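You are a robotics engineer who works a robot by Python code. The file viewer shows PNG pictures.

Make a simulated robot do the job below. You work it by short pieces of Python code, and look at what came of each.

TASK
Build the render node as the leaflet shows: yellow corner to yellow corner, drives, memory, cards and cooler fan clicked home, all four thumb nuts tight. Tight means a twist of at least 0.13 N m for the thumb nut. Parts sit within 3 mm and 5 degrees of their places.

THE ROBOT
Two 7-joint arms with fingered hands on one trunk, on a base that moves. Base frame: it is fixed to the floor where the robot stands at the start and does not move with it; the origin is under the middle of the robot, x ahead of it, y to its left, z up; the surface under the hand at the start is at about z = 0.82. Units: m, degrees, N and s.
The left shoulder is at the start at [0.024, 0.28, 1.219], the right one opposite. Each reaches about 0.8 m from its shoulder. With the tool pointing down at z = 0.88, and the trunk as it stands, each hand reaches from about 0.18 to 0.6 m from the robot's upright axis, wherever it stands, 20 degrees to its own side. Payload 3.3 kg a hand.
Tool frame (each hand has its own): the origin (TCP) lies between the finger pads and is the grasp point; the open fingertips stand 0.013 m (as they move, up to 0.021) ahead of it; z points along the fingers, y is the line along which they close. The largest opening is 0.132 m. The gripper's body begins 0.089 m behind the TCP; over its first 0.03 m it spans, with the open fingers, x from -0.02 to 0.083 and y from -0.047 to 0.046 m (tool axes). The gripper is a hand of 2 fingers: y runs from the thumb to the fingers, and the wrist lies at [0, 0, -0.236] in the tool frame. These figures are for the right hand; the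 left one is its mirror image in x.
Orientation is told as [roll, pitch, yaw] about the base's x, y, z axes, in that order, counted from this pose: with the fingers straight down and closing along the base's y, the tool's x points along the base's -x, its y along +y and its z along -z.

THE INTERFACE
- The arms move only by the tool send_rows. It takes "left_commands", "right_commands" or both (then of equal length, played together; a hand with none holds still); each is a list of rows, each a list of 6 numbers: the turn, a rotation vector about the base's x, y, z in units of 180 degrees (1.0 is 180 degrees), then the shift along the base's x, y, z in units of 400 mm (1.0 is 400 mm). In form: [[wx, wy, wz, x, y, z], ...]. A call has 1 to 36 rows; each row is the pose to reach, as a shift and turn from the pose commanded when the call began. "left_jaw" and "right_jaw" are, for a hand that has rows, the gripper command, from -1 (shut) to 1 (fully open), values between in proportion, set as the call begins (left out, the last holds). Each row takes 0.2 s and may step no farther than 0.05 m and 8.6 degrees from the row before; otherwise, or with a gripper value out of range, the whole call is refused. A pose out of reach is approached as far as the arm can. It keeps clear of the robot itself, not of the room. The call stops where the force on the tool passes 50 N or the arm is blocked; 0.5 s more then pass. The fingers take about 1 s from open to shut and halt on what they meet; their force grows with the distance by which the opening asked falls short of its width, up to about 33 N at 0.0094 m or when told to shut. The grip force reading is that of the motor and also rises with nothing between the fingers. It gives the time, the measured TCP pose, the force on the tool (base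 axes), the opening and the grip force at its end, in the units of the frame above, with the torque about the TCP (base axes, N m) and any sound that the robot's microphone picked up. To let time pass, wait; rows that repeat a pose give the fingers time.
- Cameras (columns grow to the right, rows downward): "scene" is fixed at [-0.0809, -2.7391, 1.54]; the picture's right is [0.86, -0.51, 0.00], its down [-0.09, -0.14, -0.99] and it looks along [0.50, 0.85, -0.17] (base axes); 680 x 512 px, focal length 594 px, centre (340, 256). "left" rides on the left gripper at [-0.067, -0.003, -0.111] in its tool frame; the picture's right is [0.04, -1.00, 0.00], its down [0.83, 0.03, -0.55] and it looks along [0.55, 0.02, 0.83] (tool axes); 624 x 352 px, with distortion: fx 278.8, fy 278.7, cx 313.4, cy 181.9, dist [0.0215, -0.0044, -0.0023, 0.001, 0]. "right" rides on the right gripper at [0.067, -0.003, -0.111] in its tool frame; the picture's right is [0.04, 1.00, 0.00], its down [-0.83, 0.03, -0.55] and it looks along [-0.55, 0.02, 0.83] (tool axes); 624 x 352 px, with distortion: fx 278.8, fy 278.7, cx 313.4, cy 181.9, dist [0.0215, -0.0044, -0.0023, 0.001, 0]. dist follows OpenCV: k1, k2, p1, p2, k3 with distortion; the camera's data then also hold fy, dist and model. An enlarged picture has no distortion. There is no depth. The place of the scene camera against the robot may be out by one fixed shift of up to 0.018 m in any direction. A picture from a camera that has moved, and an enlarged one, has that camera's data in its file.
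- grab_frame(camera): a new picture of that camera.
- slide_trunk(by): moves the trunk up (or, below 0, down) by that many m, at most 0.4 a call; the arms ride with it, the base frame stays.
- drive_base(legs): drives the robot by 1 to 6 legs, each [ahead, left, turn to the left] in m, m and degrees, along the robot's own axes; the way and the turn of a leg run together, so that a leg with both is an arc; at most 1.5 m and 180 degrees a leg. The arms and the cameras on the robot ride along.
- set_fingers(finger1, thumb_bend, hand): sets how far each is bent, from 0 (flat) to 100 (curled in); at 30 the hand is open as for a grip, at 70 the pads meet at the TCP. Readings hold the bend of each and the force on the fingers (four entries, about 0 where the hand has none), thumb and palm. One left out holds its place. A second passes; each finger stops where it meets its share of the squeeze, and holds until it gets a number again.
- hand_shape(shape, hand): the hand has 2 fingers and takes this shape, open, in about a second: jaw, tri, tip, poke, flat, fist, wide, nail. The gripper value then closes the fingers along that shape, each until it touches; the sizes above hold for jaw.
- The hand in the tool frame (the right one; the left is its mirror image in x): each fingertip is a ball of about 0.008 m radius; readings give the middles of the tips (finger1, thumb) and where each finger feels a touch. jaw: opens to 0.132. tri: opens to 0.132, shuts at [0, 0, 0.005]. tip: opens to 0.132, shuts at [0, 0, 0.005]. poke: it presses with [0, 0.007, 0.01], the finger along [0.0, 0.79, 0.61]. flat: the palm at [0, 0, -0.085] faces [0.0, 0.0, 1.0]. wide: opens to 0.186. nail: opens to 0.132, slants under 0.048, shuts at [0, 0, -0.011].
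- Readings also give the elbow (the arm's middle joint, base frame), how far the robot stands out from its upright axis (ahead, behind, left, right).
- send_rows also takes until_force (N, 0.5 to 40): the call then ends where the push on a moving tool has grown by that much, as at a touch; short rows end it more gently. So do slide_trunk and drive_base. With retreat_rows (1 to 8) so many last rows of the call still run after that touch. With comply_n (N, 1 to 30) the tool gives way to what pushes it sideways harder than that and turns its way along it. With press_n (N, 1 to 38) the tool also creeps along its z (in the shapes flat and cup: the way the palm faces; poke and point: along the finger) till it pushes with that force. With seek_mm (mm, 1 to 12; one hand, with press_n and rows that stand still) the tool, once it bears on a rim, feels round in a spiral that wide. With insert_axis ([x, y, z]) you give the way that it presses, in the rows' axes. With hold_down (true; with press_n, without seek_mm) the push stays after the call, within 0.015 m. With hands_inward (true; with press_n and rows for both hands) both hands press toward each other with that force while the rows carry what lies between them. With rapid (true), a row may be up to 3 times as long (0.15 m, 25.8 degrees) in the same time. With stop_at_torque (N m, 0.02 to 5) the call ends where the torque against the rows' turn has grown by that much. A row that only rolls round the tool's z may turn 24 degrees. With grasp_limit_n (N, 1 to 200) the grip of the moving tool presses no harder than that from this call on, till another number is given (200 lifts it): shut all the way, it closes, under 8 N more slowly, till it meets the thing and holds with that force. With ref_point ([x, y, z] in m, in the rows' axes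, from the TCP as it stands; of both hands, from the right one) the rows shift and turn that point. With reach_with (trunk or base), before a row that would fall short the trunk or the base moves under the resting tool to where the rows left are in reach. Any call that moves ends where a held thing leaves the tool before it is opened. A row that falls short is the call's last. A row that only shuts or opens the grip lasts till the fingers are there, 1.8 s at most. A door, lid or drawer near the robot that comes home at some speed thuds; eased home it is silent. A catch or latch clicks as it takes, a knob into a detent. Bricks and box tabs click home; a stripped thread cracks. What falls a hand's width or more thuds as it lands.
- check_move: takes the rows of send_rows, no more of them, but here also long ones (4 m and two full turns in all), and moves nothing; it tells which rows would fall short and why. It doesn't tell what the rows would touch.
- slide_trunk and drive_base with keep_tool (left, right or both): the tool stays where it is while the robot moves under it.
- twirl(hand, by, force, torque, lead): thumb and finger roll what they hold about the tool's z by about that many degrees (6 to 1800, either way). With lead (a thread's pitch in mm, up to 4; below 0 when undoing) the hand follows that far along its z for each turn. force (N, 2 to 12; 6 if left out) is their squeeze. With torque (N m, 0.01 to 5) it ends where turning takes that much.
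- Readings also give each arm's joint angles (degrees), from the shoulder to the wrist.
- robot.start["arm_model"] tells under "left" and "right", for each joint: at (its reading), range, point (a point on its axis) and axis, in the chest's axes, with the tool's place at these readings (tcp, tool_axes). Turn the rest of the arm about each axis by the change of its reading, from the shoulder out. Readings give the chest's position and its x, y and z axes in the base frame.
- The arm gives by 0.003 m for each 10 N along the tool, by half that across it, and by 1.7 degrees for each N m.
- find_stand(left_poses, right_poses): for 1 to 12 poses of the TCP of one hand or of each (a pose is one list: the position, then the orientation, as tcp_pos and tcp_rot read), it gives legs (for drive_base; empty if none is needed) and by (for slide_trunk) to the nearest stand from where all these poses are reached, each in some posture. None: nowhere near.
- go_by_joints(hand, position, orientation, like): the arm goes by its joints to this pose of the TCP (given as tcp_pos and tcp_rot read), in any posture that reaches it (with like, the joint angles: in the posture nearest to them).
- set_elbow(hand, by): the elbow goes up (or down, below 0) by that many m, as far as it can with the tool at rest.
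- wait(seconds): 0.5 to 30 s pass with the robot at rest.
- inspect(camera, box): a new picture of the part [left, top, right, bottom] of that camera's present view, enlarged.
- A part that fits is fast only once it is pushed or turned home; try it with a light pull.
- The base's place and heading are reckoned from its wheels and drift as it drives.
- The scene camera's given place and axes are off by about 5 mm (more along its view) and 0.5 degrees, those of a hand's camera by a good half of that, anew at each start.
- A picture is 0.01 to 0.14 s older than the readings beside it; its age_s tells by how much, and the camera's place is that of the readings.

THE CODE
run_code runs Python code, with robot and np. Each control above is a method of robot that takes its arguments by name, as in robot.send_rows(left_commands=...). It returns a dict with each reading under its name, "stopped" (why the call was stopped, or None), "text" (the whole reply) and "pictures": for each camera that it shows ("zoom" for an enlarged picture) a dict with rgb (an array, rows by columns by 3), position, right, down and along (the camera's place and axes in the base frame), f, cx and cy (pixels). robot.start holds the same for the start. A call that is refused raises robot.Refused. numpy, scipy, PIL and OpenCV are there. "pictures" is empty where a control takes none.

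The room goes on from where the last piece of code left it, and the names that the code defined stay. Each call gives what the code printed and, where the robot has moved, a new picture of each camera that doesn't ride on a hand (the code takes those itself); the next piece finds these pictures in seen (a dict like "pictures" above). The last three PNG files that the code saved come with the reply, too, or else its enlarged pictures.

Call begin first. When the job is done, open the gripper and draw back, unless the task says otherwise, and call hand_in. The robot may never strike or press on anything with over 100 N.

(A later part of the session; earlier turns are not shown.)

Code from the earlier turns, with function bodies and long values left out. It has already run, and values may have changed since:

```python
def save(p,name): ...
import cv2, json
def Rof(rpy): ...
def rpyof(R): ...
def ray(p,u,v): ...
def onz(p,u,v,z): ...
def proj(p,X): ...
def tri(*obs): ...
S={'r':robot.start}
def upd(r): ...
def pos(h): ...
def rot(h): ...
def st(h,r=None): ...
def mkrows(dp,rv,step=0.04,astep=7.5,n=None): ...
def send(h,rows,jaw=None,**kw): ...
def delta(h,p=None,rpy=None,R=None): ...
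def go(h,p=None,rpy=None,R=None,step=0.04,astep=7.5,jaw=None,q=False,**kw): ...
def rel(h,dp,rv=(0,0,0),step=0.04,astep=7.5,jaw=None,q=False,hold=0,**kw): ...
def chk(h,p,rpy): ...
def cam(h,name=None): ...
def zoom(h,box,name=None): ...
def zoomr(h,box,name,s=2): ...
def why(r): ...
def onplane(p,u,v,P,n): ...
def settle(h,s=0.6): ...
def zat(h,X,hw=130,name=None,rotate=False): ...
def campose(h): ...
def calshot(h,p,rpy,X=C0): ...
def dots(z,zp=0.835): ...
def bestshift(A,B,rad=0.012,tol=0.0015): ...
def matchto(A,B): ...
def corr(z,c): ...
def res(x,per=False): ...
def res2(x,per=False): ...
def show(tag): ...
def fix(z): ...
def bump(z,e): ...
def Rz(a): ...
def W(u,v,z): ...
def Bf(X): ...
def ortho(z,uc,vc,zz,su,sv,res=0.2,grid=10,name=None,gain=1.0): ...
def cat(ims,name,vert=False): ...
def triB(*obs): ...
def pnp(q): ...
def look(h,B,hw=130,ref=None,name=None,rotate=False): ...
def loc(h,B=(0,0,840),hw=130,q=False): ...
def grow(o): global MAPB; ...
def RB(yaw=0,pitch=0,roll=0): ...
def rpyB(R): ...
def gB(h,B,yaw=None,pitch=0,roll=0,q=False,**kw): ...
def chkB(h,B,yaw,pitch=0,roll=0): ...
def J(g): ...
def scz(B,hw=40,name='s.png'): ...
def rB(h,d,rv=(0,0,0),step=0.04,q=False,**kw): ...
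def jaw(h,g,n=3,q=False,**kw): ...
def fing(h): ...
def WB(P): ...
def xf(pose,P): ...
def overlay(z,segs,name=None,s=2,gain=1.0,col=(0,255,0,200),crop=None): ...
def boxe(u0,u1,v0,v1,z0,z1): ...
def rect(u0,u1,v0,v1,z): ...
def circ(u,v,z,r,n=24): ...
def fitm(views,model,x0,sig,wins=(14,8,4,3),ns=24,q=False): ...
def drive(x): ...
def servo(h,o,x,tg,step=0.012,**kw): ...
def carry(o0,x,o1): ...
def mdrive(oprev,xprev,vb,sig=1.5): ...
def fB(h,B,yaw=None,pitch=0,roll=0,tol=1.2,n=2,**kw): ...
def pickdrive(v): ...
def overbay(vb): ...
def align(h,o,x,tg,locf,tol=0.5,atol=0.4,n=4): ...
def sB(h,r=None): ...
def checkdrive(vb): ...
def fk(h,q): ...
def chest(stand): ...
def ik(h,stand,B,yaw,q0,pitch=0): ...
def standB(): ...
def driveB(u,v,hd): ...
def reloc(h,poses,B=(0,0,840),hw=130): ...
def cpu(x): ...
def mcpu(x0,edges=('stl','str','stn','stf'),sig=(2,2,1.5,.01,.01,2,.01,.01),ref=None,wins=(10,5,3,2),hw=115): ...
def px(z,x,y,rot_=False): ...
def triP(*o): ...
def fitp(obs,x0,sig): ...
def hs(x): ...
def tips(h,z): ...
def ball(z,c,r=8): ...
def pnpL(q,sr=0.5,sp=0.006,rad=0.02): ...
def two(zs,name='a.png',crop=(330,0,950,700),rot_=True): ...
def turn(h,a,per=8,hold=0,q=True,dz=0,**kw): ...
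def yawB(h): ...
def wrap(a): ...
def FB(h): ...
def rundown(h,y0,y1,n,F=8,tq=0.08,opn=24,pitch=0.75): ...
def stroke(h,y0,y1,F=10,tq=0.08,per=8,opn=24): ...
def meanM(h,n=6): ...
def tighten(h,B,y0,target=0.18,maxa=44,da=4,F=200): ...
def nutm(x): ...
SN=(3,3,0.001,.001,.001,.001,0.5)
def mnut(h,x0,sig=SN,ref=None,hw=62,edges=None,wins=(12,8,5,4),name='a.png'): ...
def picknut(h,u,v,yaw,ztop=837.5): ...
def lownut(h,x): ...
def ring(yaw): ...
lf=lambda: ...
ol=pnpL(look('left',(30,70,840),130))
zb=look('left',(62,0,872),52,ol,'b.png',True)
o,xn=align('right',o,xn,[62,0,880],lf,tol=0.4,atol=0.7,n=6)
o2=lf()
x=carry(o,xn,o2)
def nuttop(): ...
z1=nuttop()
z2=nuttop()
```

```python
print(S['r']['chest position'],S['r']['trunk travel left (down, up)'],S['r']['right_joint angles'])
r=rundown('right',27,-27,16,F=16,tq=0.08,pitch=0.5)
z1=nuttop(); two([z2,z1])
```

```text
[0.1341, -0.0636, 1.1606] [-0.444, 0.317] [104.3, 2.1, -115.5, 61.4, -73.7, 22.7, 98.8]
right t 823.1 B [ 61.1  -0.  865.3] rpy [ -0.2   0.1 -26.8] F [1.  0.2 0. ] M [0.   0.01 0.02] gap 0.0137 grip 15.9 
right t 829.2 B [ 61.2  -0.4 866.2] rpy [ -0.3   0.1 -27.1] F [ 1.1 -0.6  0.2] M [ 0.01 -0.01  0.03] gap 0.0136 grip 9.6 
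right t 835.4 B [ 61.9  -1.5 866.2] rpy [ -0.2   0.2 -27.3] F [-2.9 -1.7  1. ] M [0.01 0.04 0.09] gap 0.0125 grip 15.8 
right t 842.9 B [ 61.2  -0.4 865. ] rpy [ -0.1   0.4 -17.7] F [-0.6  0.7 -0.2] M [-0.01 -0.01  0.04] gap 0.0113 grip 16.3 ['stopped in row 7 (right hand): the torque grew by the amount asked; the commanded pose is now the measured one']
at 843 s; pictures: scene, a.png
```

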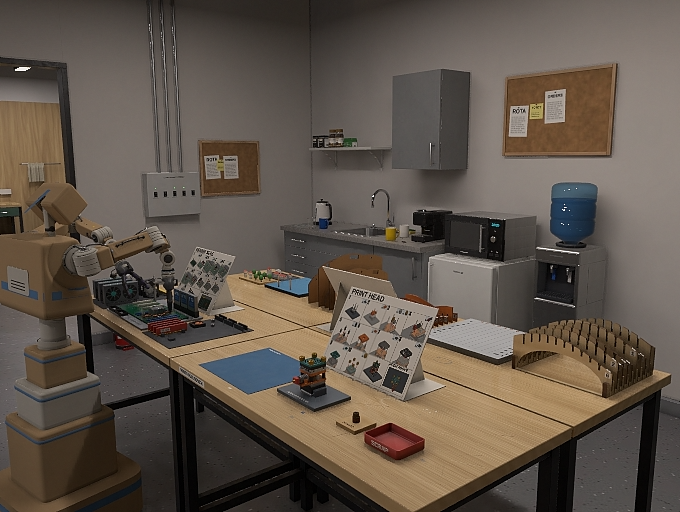

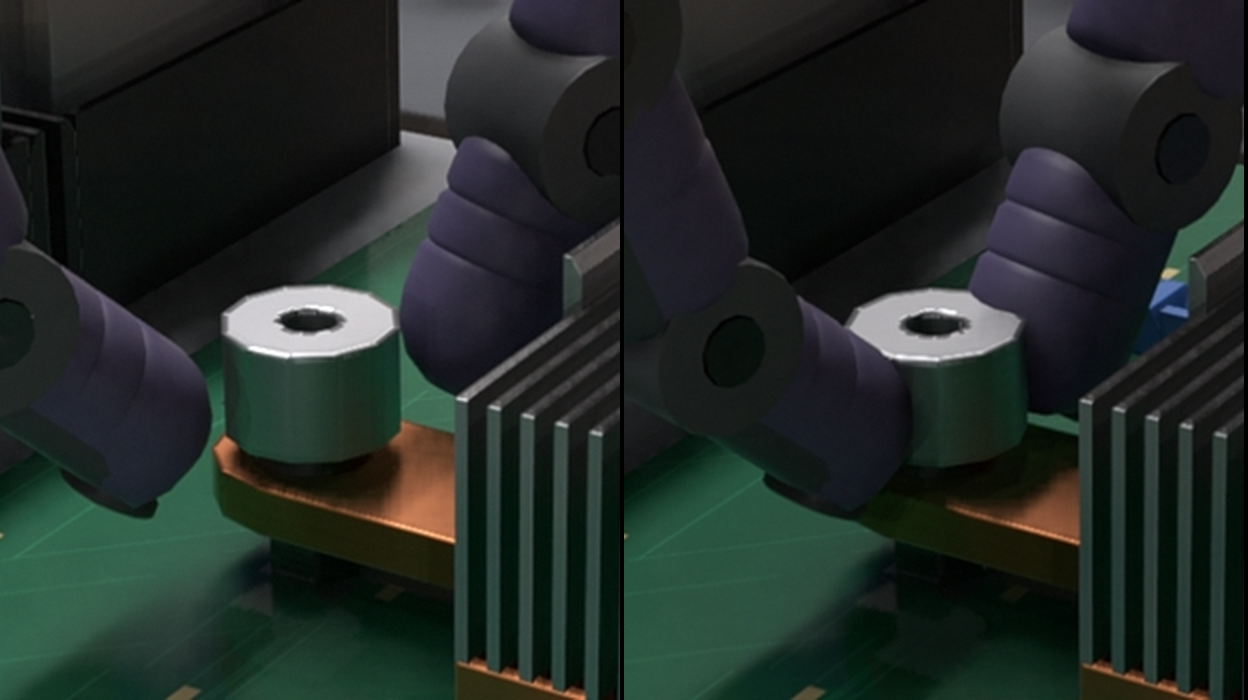

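```python
m=tighten('right',(62,0,865),24,maxa=48)
z2=nuttop(); two([z1,z2])
```

```text
right t 847.0 B [ 62.2   2.  864. ] rpy [ 0.1 -0.3 23.9] F [-0.1  0.2 -0.2] M [0.03 0.02 0.  ] gap 0.0262 grip 0.0 
zero [-0.002 -0.004 -0.014]
right t 852.8 B [ 62.5   1.7 863.6] rpy [ 0.4 -0.5 23.8] F [1.7 0.8 0.4] M [ 0.17  0.08 -0.05] gap 0.0122 grip 33.7 
4 yaw 20.2 Mz 0.061 F [-0.6 -2.4 -0. ] grip 33.1 gap 0.0117 None []
8 yaw 16.0 Mz 0.099 F [-0.5 -2.7  0.7] grip 33.3 gap 0.0116 None []
12 yaw 12.4 Mz 0.109 F [-1.2 -3.   0.4] grip 33.4 gap 0.0116 None []
16 yaw 8.2 Mz 0.121 F [-0.1 -2.8  0. ] grip 32.9 gap 0.0116 None []
20 yaw 4.1 Mz 0.129 F [-1.5 -3.   0. ] grip 33.3 gap 0.0116 None []
24 yaw 0.0 Mz 0.111 F [ 0.5 -0.4 -0.5] grip 32.8 gap 0.0116 None []
28 yaw -3.9 Mz 0.119 F [ 0.9 -2.1 -0.3] grip 33.3 gap 0.0116 None []
32 yaw -7.8 Mz 0.121 F [ 1.1 -2.6 -2.4] grip 33.2 gap 0.0114 None []
36 yaw -12.0 Mz 0.106 F [ 1.7 -3.1 -0.6] grip 32.9 gap 0.0114 None []
40 yaw -16.1 Mz 0.131 F [-1.8 -4.4 -0.1] grip 33.1 gap 0.0116 None []
44 yaw -19.8 Mz 0.121 F [ 1.2 -3.2  0.4] grip 33.1 gap 0.0116 None []
48 yaw -23.7 Mz 0.126 F [-0.5 -5.2 -0.1] grip 32.8 gap 0.0116 None []
at 887 s; pictures: scene, a.png
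```

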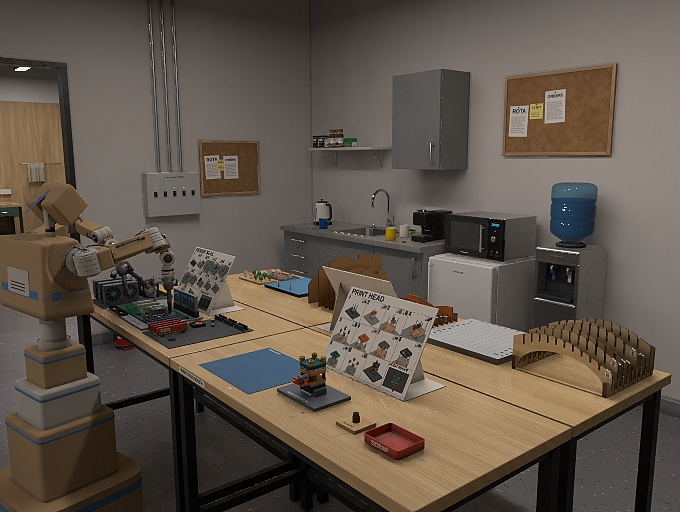

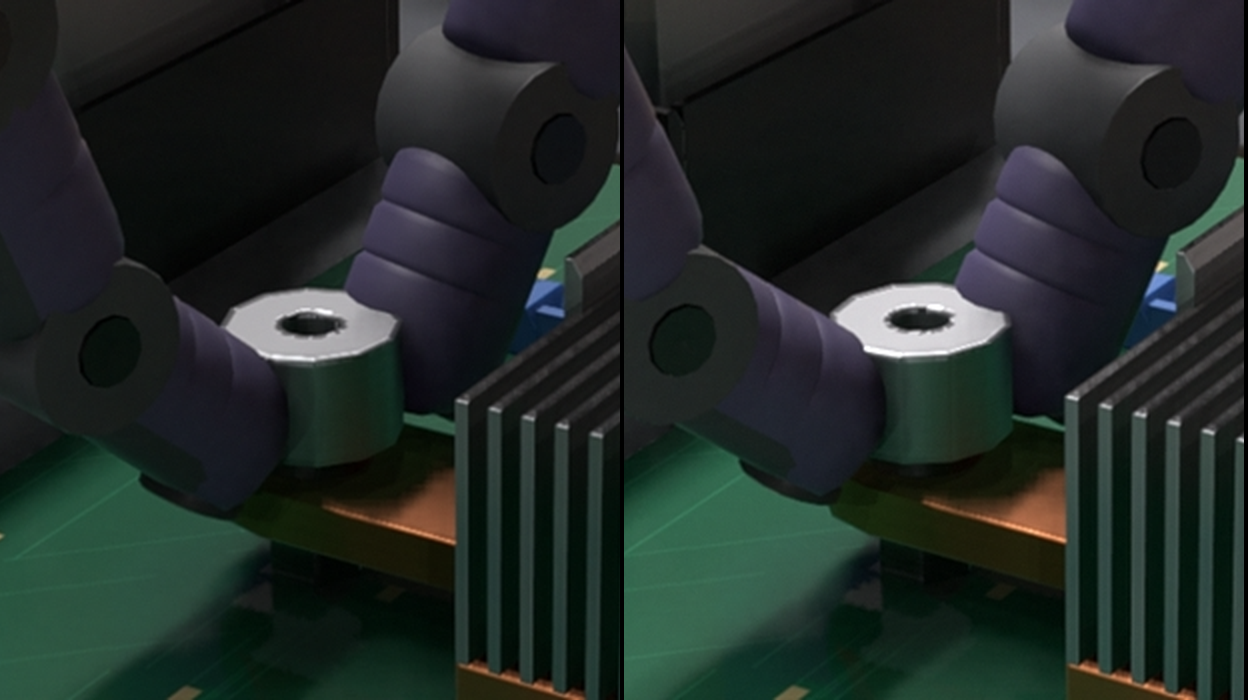

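```python
def nut12(x):
    e={}; a=np.radians(x[3]+30*np.arange(13)); c=np.c_[x[0]+x[4]*np.cos(a),x[1]+x[4]*np.sin(a),np.full(13,x[2])]
    for i in range(12): e[str(i)]=(c[i],c[i+1])
    return e
def nutang(h,B,z=None):
    z=z or look(h,B,62); yaw=np.radians(rpyB(z['R'])[2])
    x=fitm([(z,ring(np.degrees(yaw)))],nutm,[B[0],B[1],B[2],0,0,0,8.3],SN,wins=(30,20,12,6,4),ns=5,q=True)
    a=np.asarray(z['rgb']).astype(np.float32).mean(2); a=cv2.GaussianBlur(a,(0,0),0.8)
    th=np.radians(np.arange(0,360,1.5)); rr=np.arange(7.0,9.6,0.04)
    T,Rr=np.meshgrid(th,rr,indexing='ij'); P=np.stack([x[0]+Rr*np.cos(T),x[1]+Rr*np.sin(T),np.full(T.shape,x[2])],-1)
    m=proj(z,WB(P.reshape(-1,3))).reshape(*T.shape,2).astype(np.float32); I=cv2.remap(a,m[...,0],m[...,1],cv2.INTER_CUBIC)
    G=np.abs(np.gradient(I,axis=1)); ok=np.abs(np.cos(th-yaw))>0.5; best=(0,0,0)
    G=G/(G.max(1,keepdims=True)+2)
    for ph in np.arange(0,30,0.5):
        d=(np.degrees(th)-ph)%30-15; 
        for R_ in np.arange(7.8,9.2,0.04):
            r=R_*np.cos(np.radians(15))/np.cos(np.radians(d)); j=np.clip(np.round((r-7.0)/0.04).astype(int),0,len(rr)-1)
            s=G[np.arange(len(th)),j][ok].mean()
            if s>best[0]: best=(s,ph,R_)
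    return best[1],x,z,best
def centre(h,B,yaw,n=3):
    for i in range(n):
        settle(h); ph,x,z,b=nutang(h,B); d=np.r_[x[:2]-Bf(z['tcp'])[:2],B[2]+0.3-Bf(z['tcp'])[2]]; print('off',d.round(2),'ang',ph,np.round(b,2))
        if np.linalg.norm(d[:2])<0.6 and abs(d[2])<1: break
        rB(h,d*0.85,q=True)
    return ph
def tighten(h,B,y0,target=0.18,maxa=44,da=4,F=200):
    jaw(h,25,2,q=True); turn(h,wrap(y0-yawB(h)),per=12); ph0=centre(h,B,y0)
    M0,F0=meanM(h,8); print('zero',M0.round(3))
    jaw(h,0,4,grasp_limit_n=F); a=0; tot=0
    while a<maxa:
        r=turn(h,-da,per=2,stop_at_torque=0.25); a+=da
        M,Fm=meanM(h,4); m=M[2]-M0[2]
        if m>target-0.03: M2,_=meanM(h,6); m=(4*M[2]+6*M2[2])/10-M0[2]
        ph,x,z,b=nutang(h,B); tot+=(ph0-ph+10)%30-10; ph0=ph
        print(a,'yaw %.1f'%yawB(h),'Mz %.3f'%m,'nut turned %.1f'%tot,'q%.2f'%b[0],'F',Fm.round(1),'grip',S['r'][h+'_grasp_force'],'tips x',[t[0] for t in S['r'][h+'_fingertips']],r['stopped'],[l for l in r['text'].split('\n') if 'heard' in l])
        if m>=target or r['stopped'] or 'heard' in r['text']: break
    overlay(z,nut12([x[0],x[1],x[2],ph,b[2]]).values(),'a.png')
    return m
m=tighten('right',(62,0,865),24,maxa=48)
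```

```text
off [-0.69 -0.09 -0.37] ang 22.0 [ 0.81 22.    8.16]
off [ 0.32 -0.75  0.53] ang 22.0 [ 0.81 22.    8.12]
off [-0.91 -0.12  0.49] ang 22.0 [ 0.81 22.    8.12]
zero [ 0.002  0.009 -0.006]
right t 899.6 B [ 62.    0.1 866. ] rpy [ 0.5 -0.1 23.6] F [1.4 0.1 0. ] M [ 0.24  0.07 -0.05] gap 0.0128 grip 33.1 
4 yaw 19.9 Mz 0.106 nut turned 3.0 q0.82 F [ 1.8  0.3 -1.8] grip 33.0 tips x [0.0002, -0.0001] None []
8 yaw 15.7 Mz 0.119 nut turned 6.0 q0.80 F [ 1.3  1.3 -4.5] grip 32.7 tips x [0.0002, -0.0001] None []
12 yaw 11.7 Mz 0.126 nut turned 9.5 q0.80 F [ 1.7  0.2 -1.7] grip 32.8 tips x [0.0002, -0.0001] None []
16 yaw 7.9 Mz 0.106 nut turned 13.5 q0.82 F [ 1.8  0.9 -1.7] grip 33.0 tips x [0.0002, -0.0001] None []
20 yaw 4.0 Mz 0.129 nut turned 17.0 q0.81 F [ 1.8  1.  -0.2] grip 32.8 tips x [0.0002, -0.0001] None []
24 yaw -0.1 Mz 0.134 nut turned 21.0 q0.82 F [2.8 1.6 0.2] grip 32.6 tips x [0.0, -0.0001] None []
28 yaw -4.2 Mz 0.134 nut turned 25.5 q0.81 F [2.8 1.6 0.3] grip 33.1 tips x [0.0, -0.0001] None []
32 yaw -8.3 Mz 0.121 nut turned 29.5 q0.81 F [ 3.9  0.4 -0. ] grip 32.9 tips x [0.0, -0.0001] None []
36 yaw -11.8 Mz 0.111 nut turned 33.0 q0.82 F [ 2.2  0.6 -0.5] grip 33.8 tips x [0.0, -0.0001] None []
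40 yaw -16.2 Mz 0.131 nut turned 37.0 q0.82 F [ 1.3  0.4 -0.7] grip 33.0 tips x [0.0, -0.0001] None []
44 yaw -20.0 Mz 0.131 nut turned 41.0 q0.81 F [1.7 0.6 0. ] grip 32.8 tips x [0.0, -0.0001] None []
48 yaw -24.1 Mz 0.157 nut turned 44.5 q0.82 F [ 0.2  0.2 -0.6] grip 33.2 tips x [0.0, -0.0001] None []
at 937 s; pictures: scene, a.png
```

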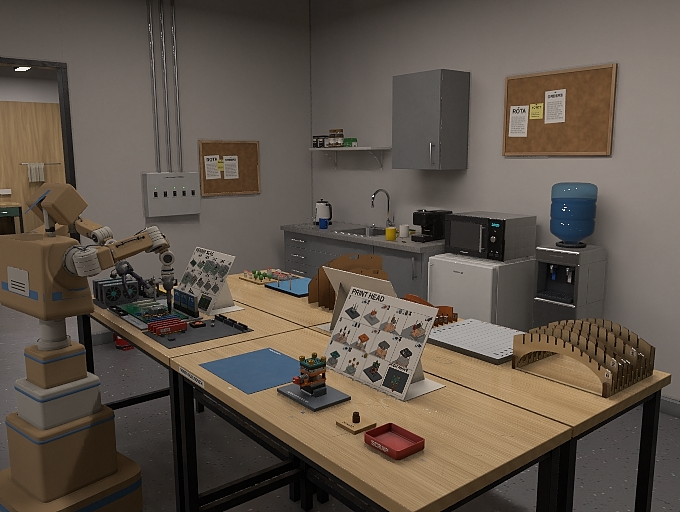

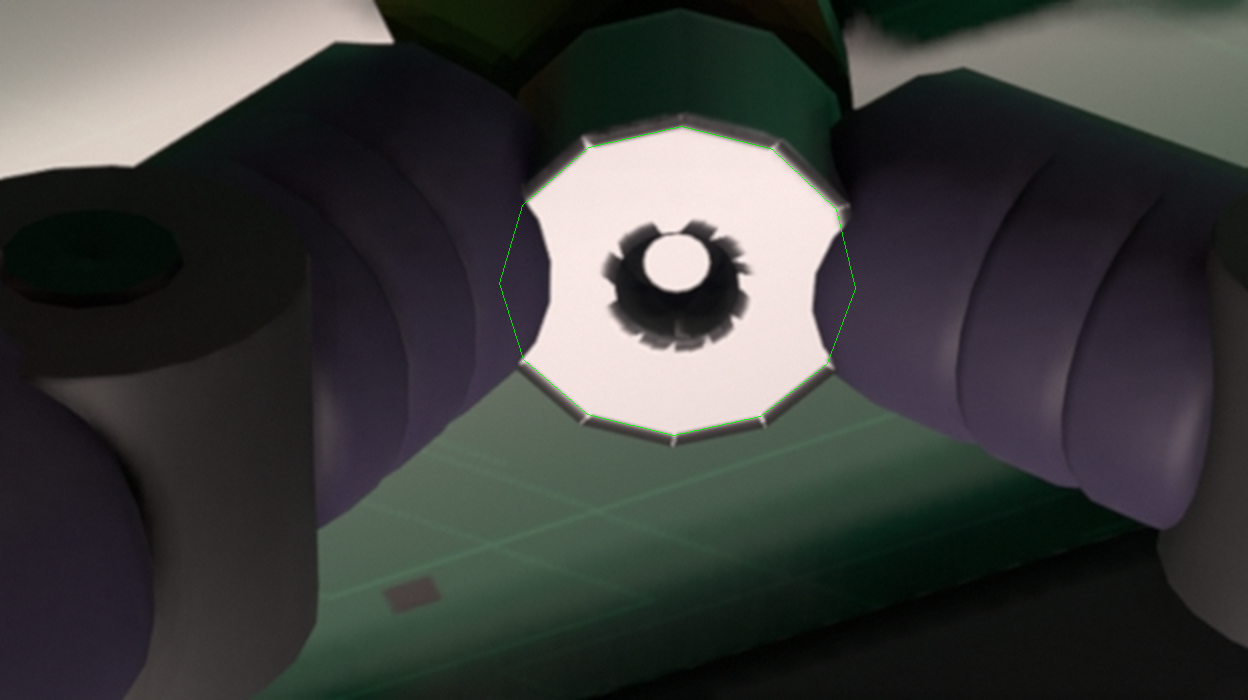

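```python
m=tighten('right',(62,0,864.8),24,maxa=48,target=0.19)
```

```text
off [ 0.07  0.6  -0.89] ang 8.0 [0.8  8.   8.12]
off [ 0.   -0.08 -0.56] ang 9.0 [0.8  9.   8.12]
zero [ 0.008 -0.018 -0.003]
right t 947.7 B [ 61.5  -0.6 865.6] rpy [ 0.2  0.  23.7] F [ 1.3  0.  -0.3] M [ 0.17  0.09 -0.05] gap 0.0122 grip 32.8 
4 yaw 20.2 Mz 0.100 nut turned 2.0 q0.80 F [-0.4 -2.8  0. ] grip 33.2 tips x [0.0002, 0.0005] None []
8 yaw 16.5 Mz 0.122 nut turned 5.0 q0.81 F [1.7 0.5 0.5] grip 33.0 tips x [0.0002, 0.0005] None []
12 yaw 12.3 Mz 0.145 nut turned 10.0 q0.82 F [1.8 1.3 0. ] grip 33.0 tips x [0.0002, 0.0005] None []
16 yaw 8.2 Mz 0.158 nut turned 14.0 q0.83 F [ 1.8 -2.3 -0.1] grip 33.2 tips x [0.0001, 0.0005] None []
20 yaw 4.1 Mz 0.161 nut turned 17.5 q0.82 F [-0.1 -1.8  0.2] grip 33.2 tips x [0.0001, 0.0005] None []
24 yaw 0.3 Mz 0.158 nut turned 21.5 q0.82 F [-0.  -3.4 -0.2] grip 33.5 tips x [0.0001, 0.0005] None []
28 yaw -3.8 Mz 0.163 nut turned 25.0 q0.81 F [ 2.3 -1.5 -0.2] grip 32.8 tips x [0.0001, 0.0005] None []
32 yaw -7.9 Mz 0.166 nut turned 29.0 q0.82 F [ 0.  -2.6 -0.6] grip 32.8 tips x [0.0001, 0.0005] None []
36 yaw -11.7 Mz 0.179 nut turned 33.5 q0.80 F [ 1.7  0.1 -0.2] grip 32.6 tips x [0.0001, 0.0005] None []
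40 yaw -15.8 Mz 0.175 nut turned 37.5 q0.80 F [ 0.1 -2.5 -0. ] grip 33.4 tips x [0.0001, 0.0005] None []
44 yaw -19.6 Mz 0.167 nut turned 43.0 q0.81 F [-0.3 -1.6  0. ] grip 33.4 tips x [0.0001, 0.0005] None []
48 yaw -23.7 Mz 0.182 nut turned 45.0 q0.81 F [ 1.7 -0.1 -0.1] grip 33.4 tips x [0.0001, 0.0005] None []
at 1002 s; pictures: scene, a.png
```

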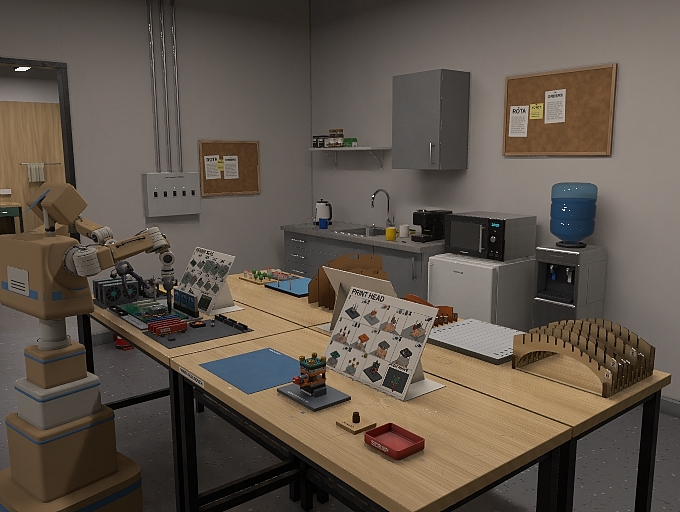

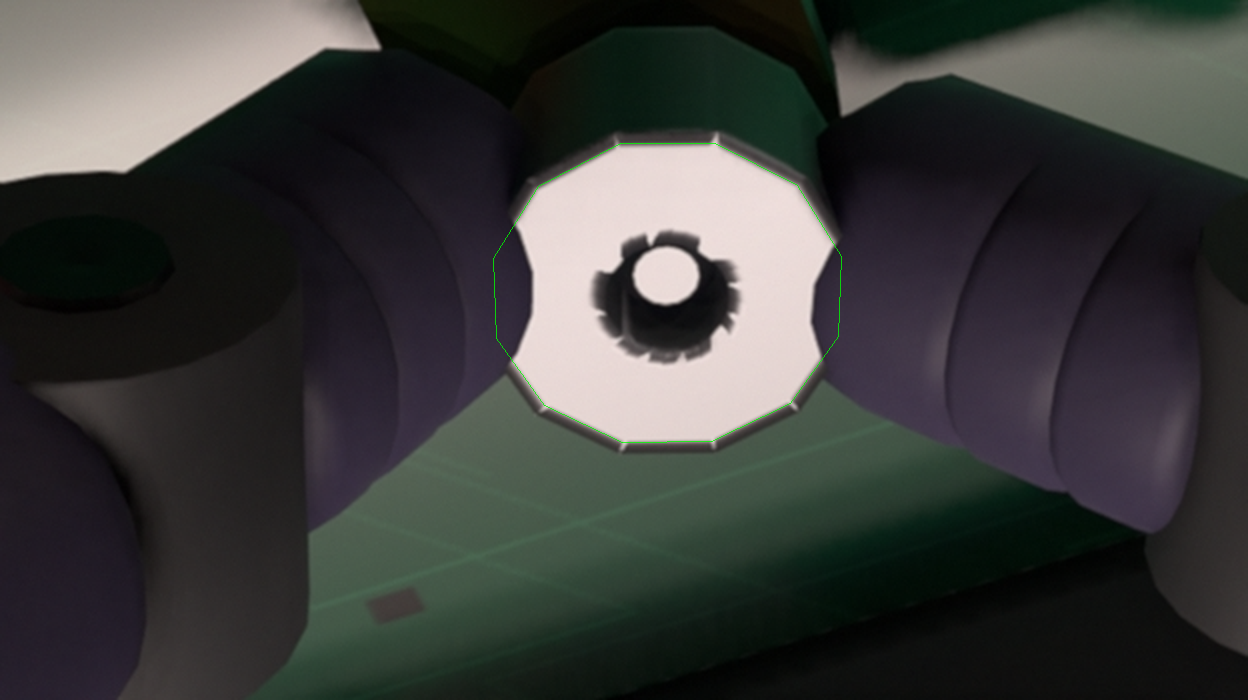

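```python
m=tighten('right',(62,0,864.7),24,maxa=48,target=0.21,da=6)
```

```text
off [ 0.43  0.2  -0.56] ang 25.0 [ 0.81 25.    8.16]
zero [-0.002 -0.001 -0.011]
right t 1011.1 B [ 61.   -0.8 864.7] rpy [ 0.3  0.  23.9] F [ 2.1 -1.  -0.7] M [ 0.24  0.08 -0.05] gap 0.0126 grip 32.5 
6 yaw 18.0 Mz 0.124 nut turned 3.5 q0.81 F [ 4.1  0.1 -0.2] grip 32.9 tips x [-0.0003, 0.0006] None []
12 yaw 12.2 Mz 0.195 nut turned 8.5 q0.80 F [-0.1 -2.  -0. ] grip 33.0 tips x [-0.0003, 0.0006] None []
18 yaw 6.4 Mz 0.194 nut turned 13.5 q0.82 F [-0.5 -2.2  0.1] grip 32.9 tips x [-0.0003, 0.0006] None []
24 yaw 0.4 Mz 0.208 nut turned 20.0 q0.81 F [-1.  -2.8 -0.1] grip 32.7 tips x [-0.0003, 0.0006] None []
30 yaw -5.9 Mz 0.209 nut turned 25.5 q0.81 F [-0.8 -3.2 -0. ] grip 33.4 tips x [-0.0003, 0.0002] None []
36 yaw -11.8 Mz 0.231 nut turned 32.0 q0.82 F [-0.8 -3.6  0.3] grip 32.5 tips x [-0.0003, 0.0002] None []
at 1044 s; pictures: scene, a.png
```

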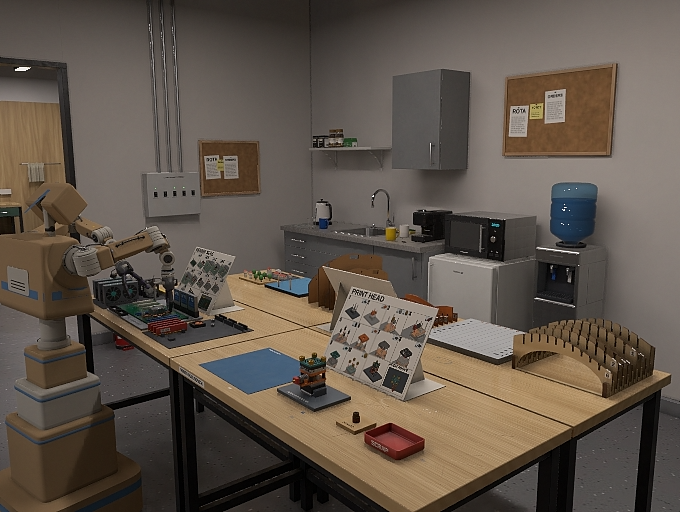

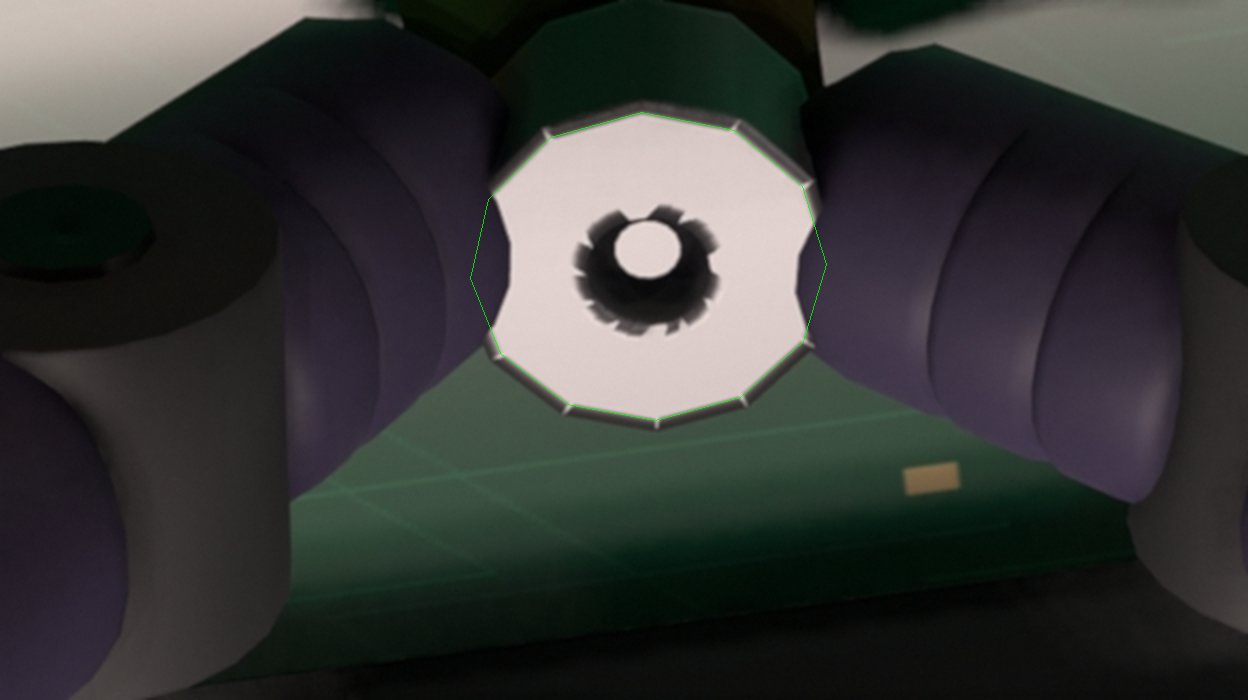

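```python
jaw('right',28,3,q=True); turn('right',wrap(0-yawB('right')),per=10); rB('right',(0,0,45),step=0.01,q=True)
gB('left',(-110,190,975),120,35,q=True)
gB('right',(-62,0,910),0,q=True); fB('right',(-62,0,880),0); gB('right',(-62,0,865),0,step=0.004,until_force=3)
m=tighten('right',(-62,0,864.7),24,maxa=48,target=0.21,da=4)
```

```text
right t 1052.1 B [-63.3  -0.2 879.8] rpy [-0.1 -0.1  0. ] F [0.  0.9 0.3] M [ 0.   -0.04 -0.03] gap 0.0293 grip 0.0 
right t 1053.2 B [-61.4  -0.3 865.3] rpy [-0.1  0.  -0.1] F [-0.6 -0.8  0.3] M [ 0.    0.01 -0.01] gap 0.0293 grip 0.0 
off [ 0.25 -0.19 -0.13] ang 23.0 [ 0.68 23.    8.4 ]
zero [-0.011  0.006  0.001]
right t 1061.8 B [-62.4  -0.1 863.6] rpy [ 0.1  0.1 24.2] F [ 0.3 -2.1 -0.3] M [-0.03 -0.03  0.07] gap 0.0126 grip 33.1 
4 yaw 20.2 Mz 0.178 nut turned 0.0 q0.69 F [ 2.  -2.2  0.2] grip 32.5 tips x [-0.0002, -0.0001] None []
8 yaw 16.4 Mz 0.263 nut turned 1.0 q0.73 F [ 2.2 -2.4  0.3] grip 33.5 tips x [-0.0002, -0.0001] None []
at 1074 s; pictures: scene, a.png
```

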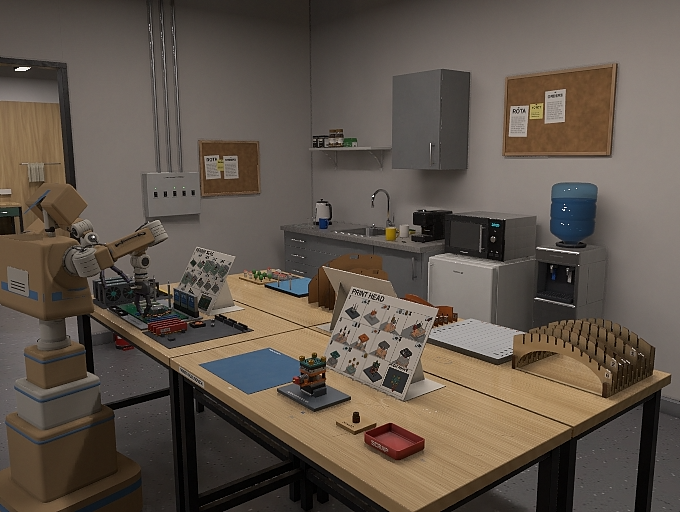

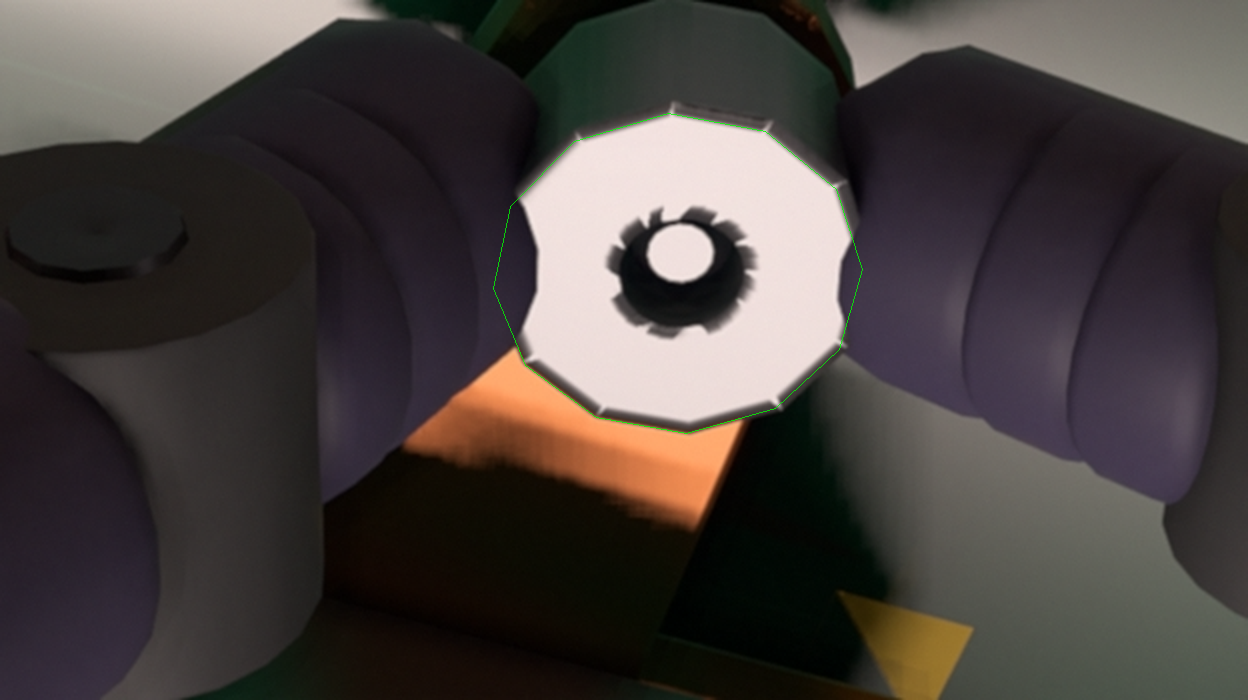

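```python
jaw('right',28,3,q=True); rB('right',(0,0,55),step=0.01,q=True)
upd(robot.hand_shape(shape='jaw',hand='right')); gB('right',(-10,0,935),0,q=True); settle('right')
o=loc('right',(0,0,840),220); k1=look('right',(0,0,876),110,o)
gB('right',(0,-10,935),90,q=True); settle('right'); o=loc('right',(0,0,840),220); k2=look('right',(0,0,876),110,o)
cat([ortho(c,0,0,881,72,72,res=0.12,grid=5,gain=1.2) for c in (k1,k2)],'b.png')
gB('right',(30,-200,960),90,q=True); gB('right',(88,-228,900),90); settle('right'); f1=look('right',(88,-222,838),110)
gB('right',(80,-228,900),0); settle('right'); f2=look('right',(88,-222,838),110,None,'c.png',True)
cat([ortho(c,88,-224,838,72,72,res=0.12,grid=5,gain=1.6) for c in (f1,f2)],'a.png')
```

```text
pnp n 36 rms 0.12 e [ 0.56 -0.4   0.33] [-0.    0.02  0.08] tcpB [ -8.49   1.28 933.01] rpy [-0.11  0.14 -0.04]
pnp n 30 rms 0.10 e [0.12 0.31 0.78] [0.02 0.01 0.13] tcpB [  0.17 -10.22 936.36] rpy [ 0.2  -0.51 90.2 ]
right t 1085.5 B [  87.1 -225.3  900.7] rpy [-0.1  0.3 89.6] F [-0.4  0.5  0.8] M [-0.04  0.04  0.01] gap 0.1299 grip 0.0 
right t 1089.5 B [  81.2 -230.1  900. ] rpy [-0.2 -0.1  0.1] F [0.5 0.2 0.5] M [-0.02  0.    0.  ] gap 0.1299 grip 0.1
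at 1090 s; pictures: scene, b.png, c.png, a.png
```

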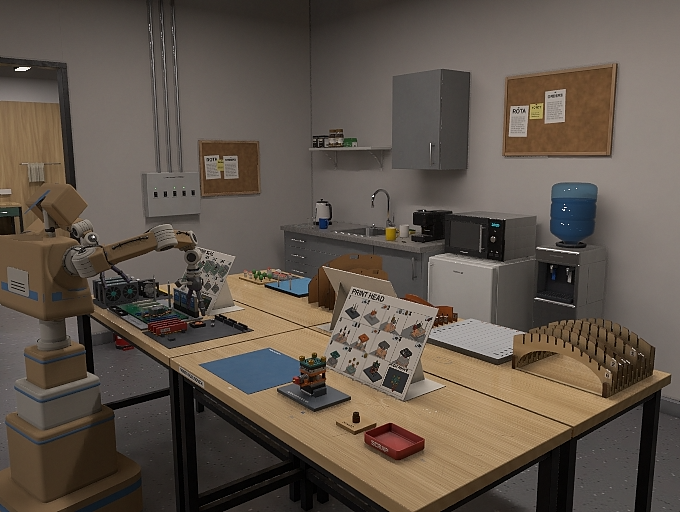

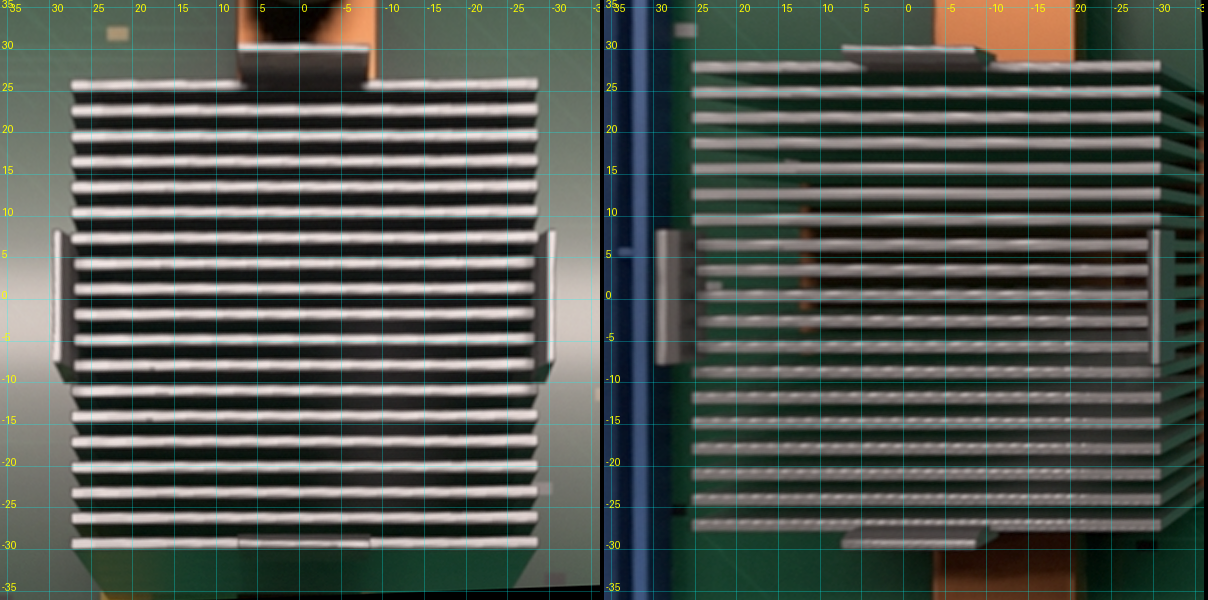

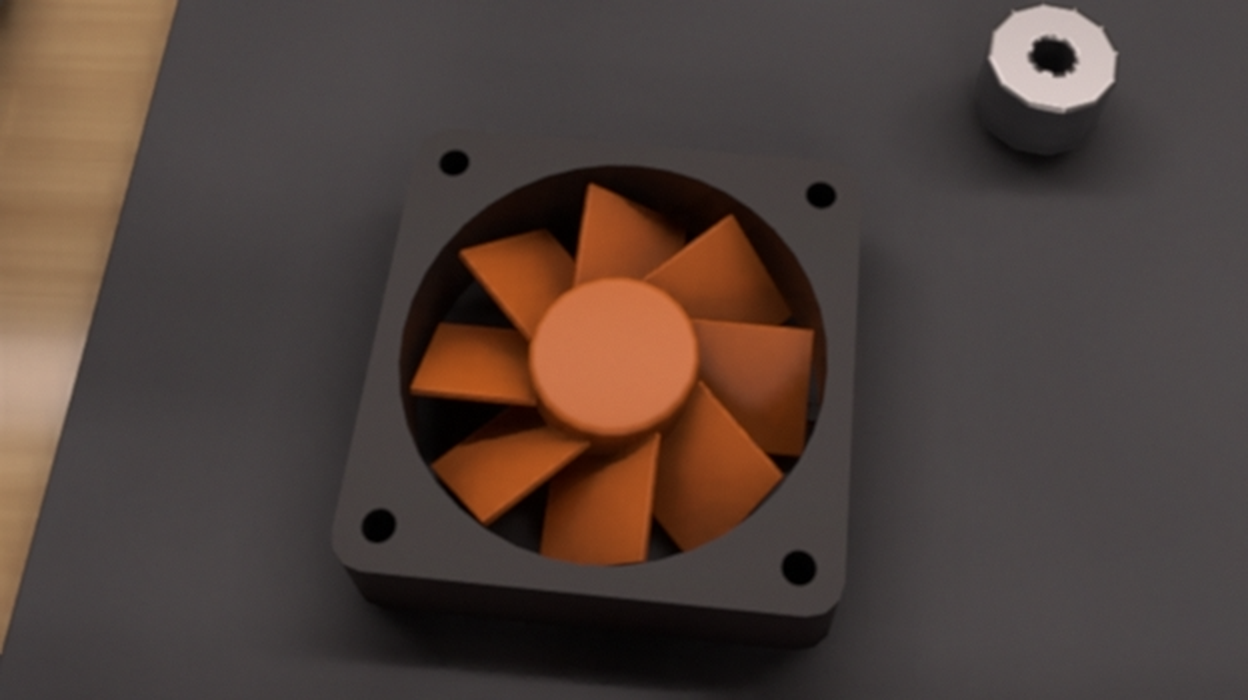

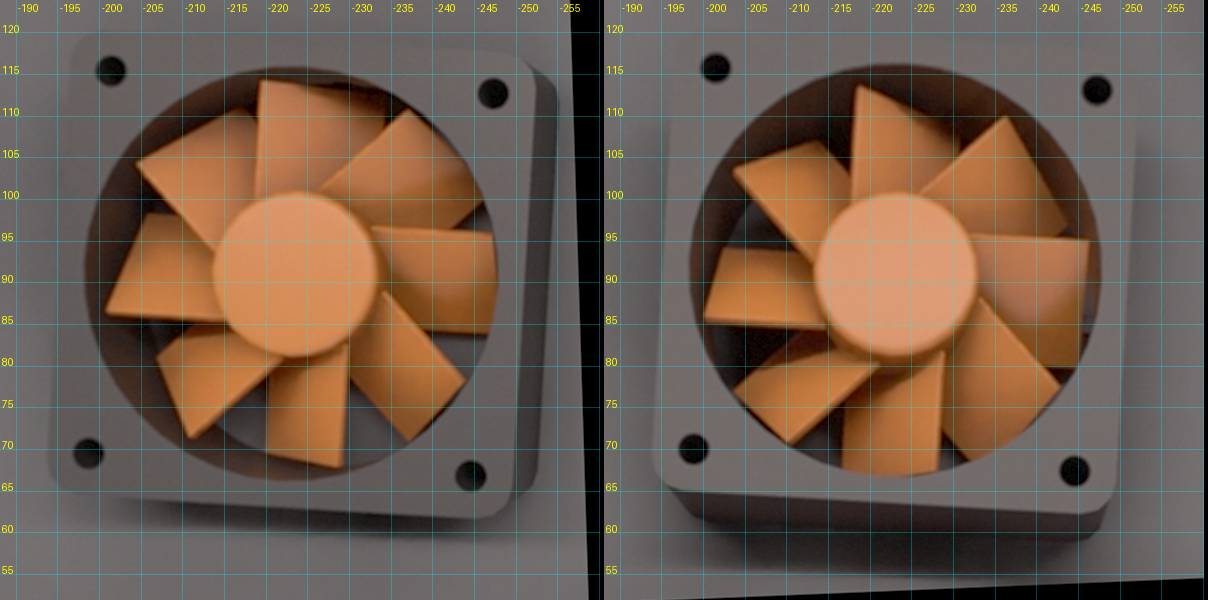

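```python
fB('right',(91.3,-223.3,865),-3.4,jaw=J(72)); r=fB('right',(91.3,-223.3,840.3),-3.4,step=0.005,until_force=3)
jaw('right',0,4,grasp_limit_n=14); fing('right')
rB('right',(0,0,8),step=0.003); rB('right',(0,0,75),step=0.015); settle('right')
o=look('right',(91,-223,921),150,None,'a.png'); print(Bf(o['tcp']),rpyB(o['R']))
```

```text
right t 1092.4 B [  91.2 -224.   864.2] rpy [ 0.2 -0.3 -3.7] F [-0.5 -0.8  0.1] M [-0.01 -0.04  0.02] gap 0.0718 grip 0.0 
right t 1095.1 B [  91.4 -222.6  841. ] rpy [ 0.1 -0.1 -3.6] F [-0.1 -0.7 -0.5] M [-0.03 -0.03  0.  ] gap 0.0718 grip 0.0 
right t 1096.7 B [  91.  -222.6  840.5] rpy [ 0.1 -0.1 -3.6] F [-0.1 -0.4  0. ] M [ 0.04  0.   -0.01] gap 0.0505 grip 14.1 
{'right_finger_gap': 0.0505, 'right_bend': [55.0, 54.0], 'right_finger forces': [13.1, 0.1, 0.0, 0.0, 13.0, 0.1], 'right_fingertips': [[-0.0002, 0.0331, 0.0047], [0.0008, -0.0328, 0.0041]], 'right_touch': [[0.0002, 0.0277, 0.0056], [0.0003, -0.0279, 0.0035]]}
right t 1097.6 B [  90.4 -225.3  848.1] rpy [ 0.1 -0.1 -3.6] F [-0.5  0.4  0. ] M [-0.01 -0.01  0.02] gap 0.0505 grip 14.7 
right t 1099.2 B [  89.2 -223.5  923. ] rpy [ 0.1 -0.1 -3.5] F [-0.7  0.1 -0.9] M [0.02 0.01 0.02] gap 0.0505 grip 13.7 
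[  90.0835 -223.4855  923.7579] [ 0.0722 -0.0535 -3.578 ]
at 1100 s; pictures: scene, a.png
```

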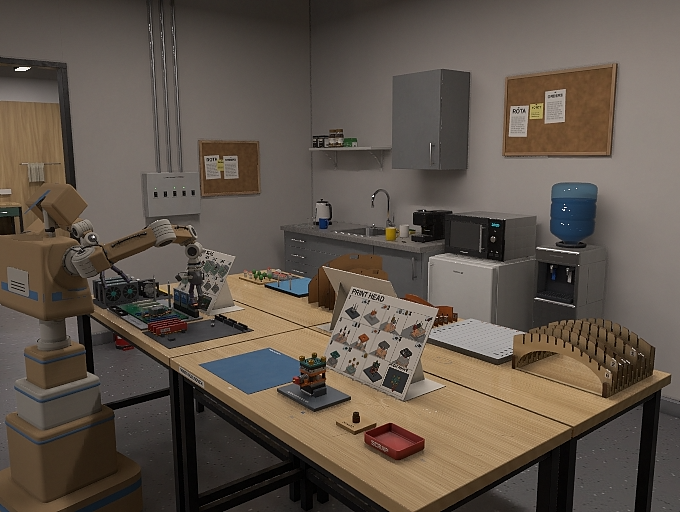

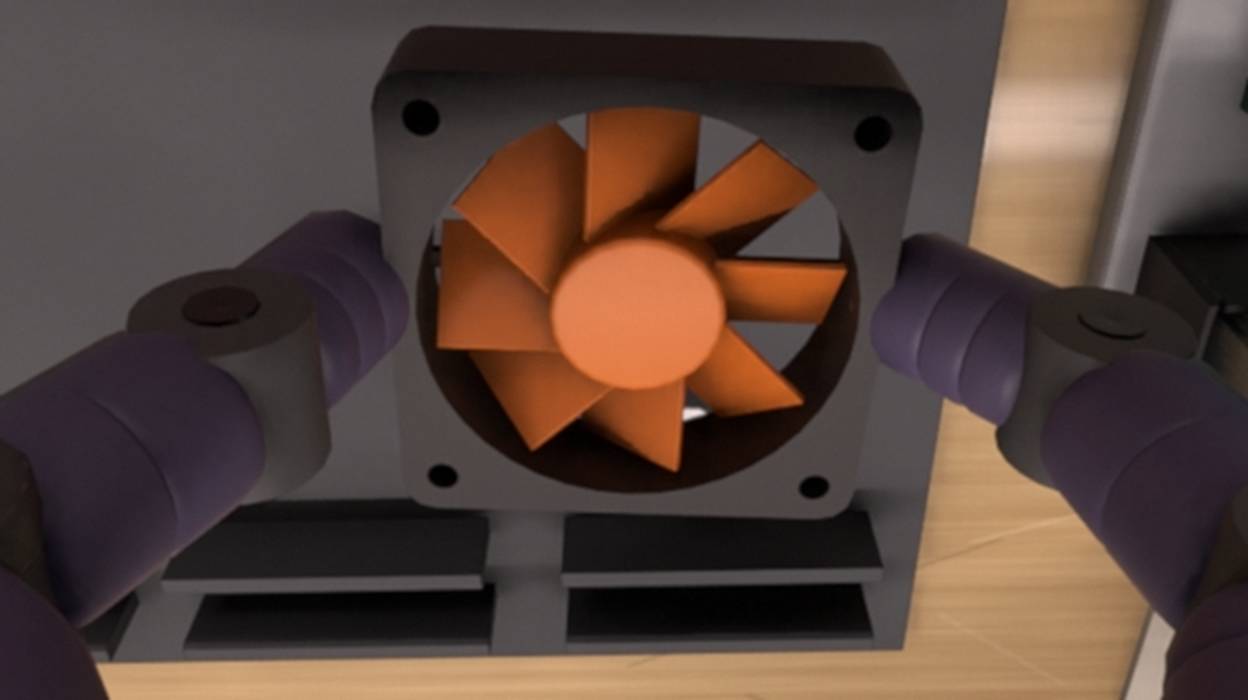

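```python
t=Bf(o['tcp'])
xf_=fitp([((-23,-23,0),px(o,420,117)),((-23,23,0),px(o,873,133)),((23,-23,0),px(o,442,476)),((23,23,0),px(o,814,487))],[t[0],t[1],t[2]-2.6,0,0,-3.4],[2,2,1,1.5,1.5,1.5])
def fanw(x): return [xf(x,rect(-28,28,-28,28,0)),xf(x,rect(-28,28,-28,28,-14))]+[xf(x,circ(a,b,0,1.8)) for a in (-23,23) for b in (-23,23)]
gB('right',(10,-150,930),0,step=0.025,q=True); gB('right',(0,0,915),0,step=0.025); settle('right')
lf=lambda: loc('right',(0,0,840),270)
o2=lf(); xf_=carry(o,xf_,o2); o=o2; print(xf_)
o,xf_=align('right',o,xf_,[0.4,-0.5,897,0,0,0.2],lf,tol=0.4,atol=0.45,n=6)
z=look('right',(0,0,890),150,o); overlay(z,fanw(xf_),'a.png',gain=1.4)
z=look('left',(0,0,885),60,None,'b.png',True)
```

```text
fit [  91.09 -223.23  921.77    0.06    0.02   -3.52] res px [ 0.  -0.  -0.   0.   0.1  0.  -0.1 -0. ]
right t 1103.7 B [  0.1  -0.4 911.6] rpy [0.3 0.  0.2] F [ 0.1  0.4 -1. ] M [-0.02  0.03  0.01] gap 0.0505 grip 13.7 
pnp n 21 rms 0.27 e [0.77 0.06 0.75] [-0.02  0.    0.05] tcpB [  1.29  -0.02 911.9 ] rpy [0.27 0.02 0.19]
[  2.271    0.3019 909.915    0.2563   0.0922   0.255 ]
move [ -1.87  -0.79 -12.92] [-0.26 -0.09 -0.06]
STOP stopped in row 2 (right hand): the force on the tool changed by as much as was asked; the commanded pose now lies on the row's line, as far along as the tool got
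pnp n 18 rms 0.10 e [ 0.62 -0.14  0.74] [ 0.01 -0.02  0.03] tcpB [ -0.5    0.69 903.27] rpy [0.18 0.01 0.21]
  part [  0.48   1.01 901.28   0.16   0.08   0.27]
at 1106 s; pictures: scene, a.png, b.png
```

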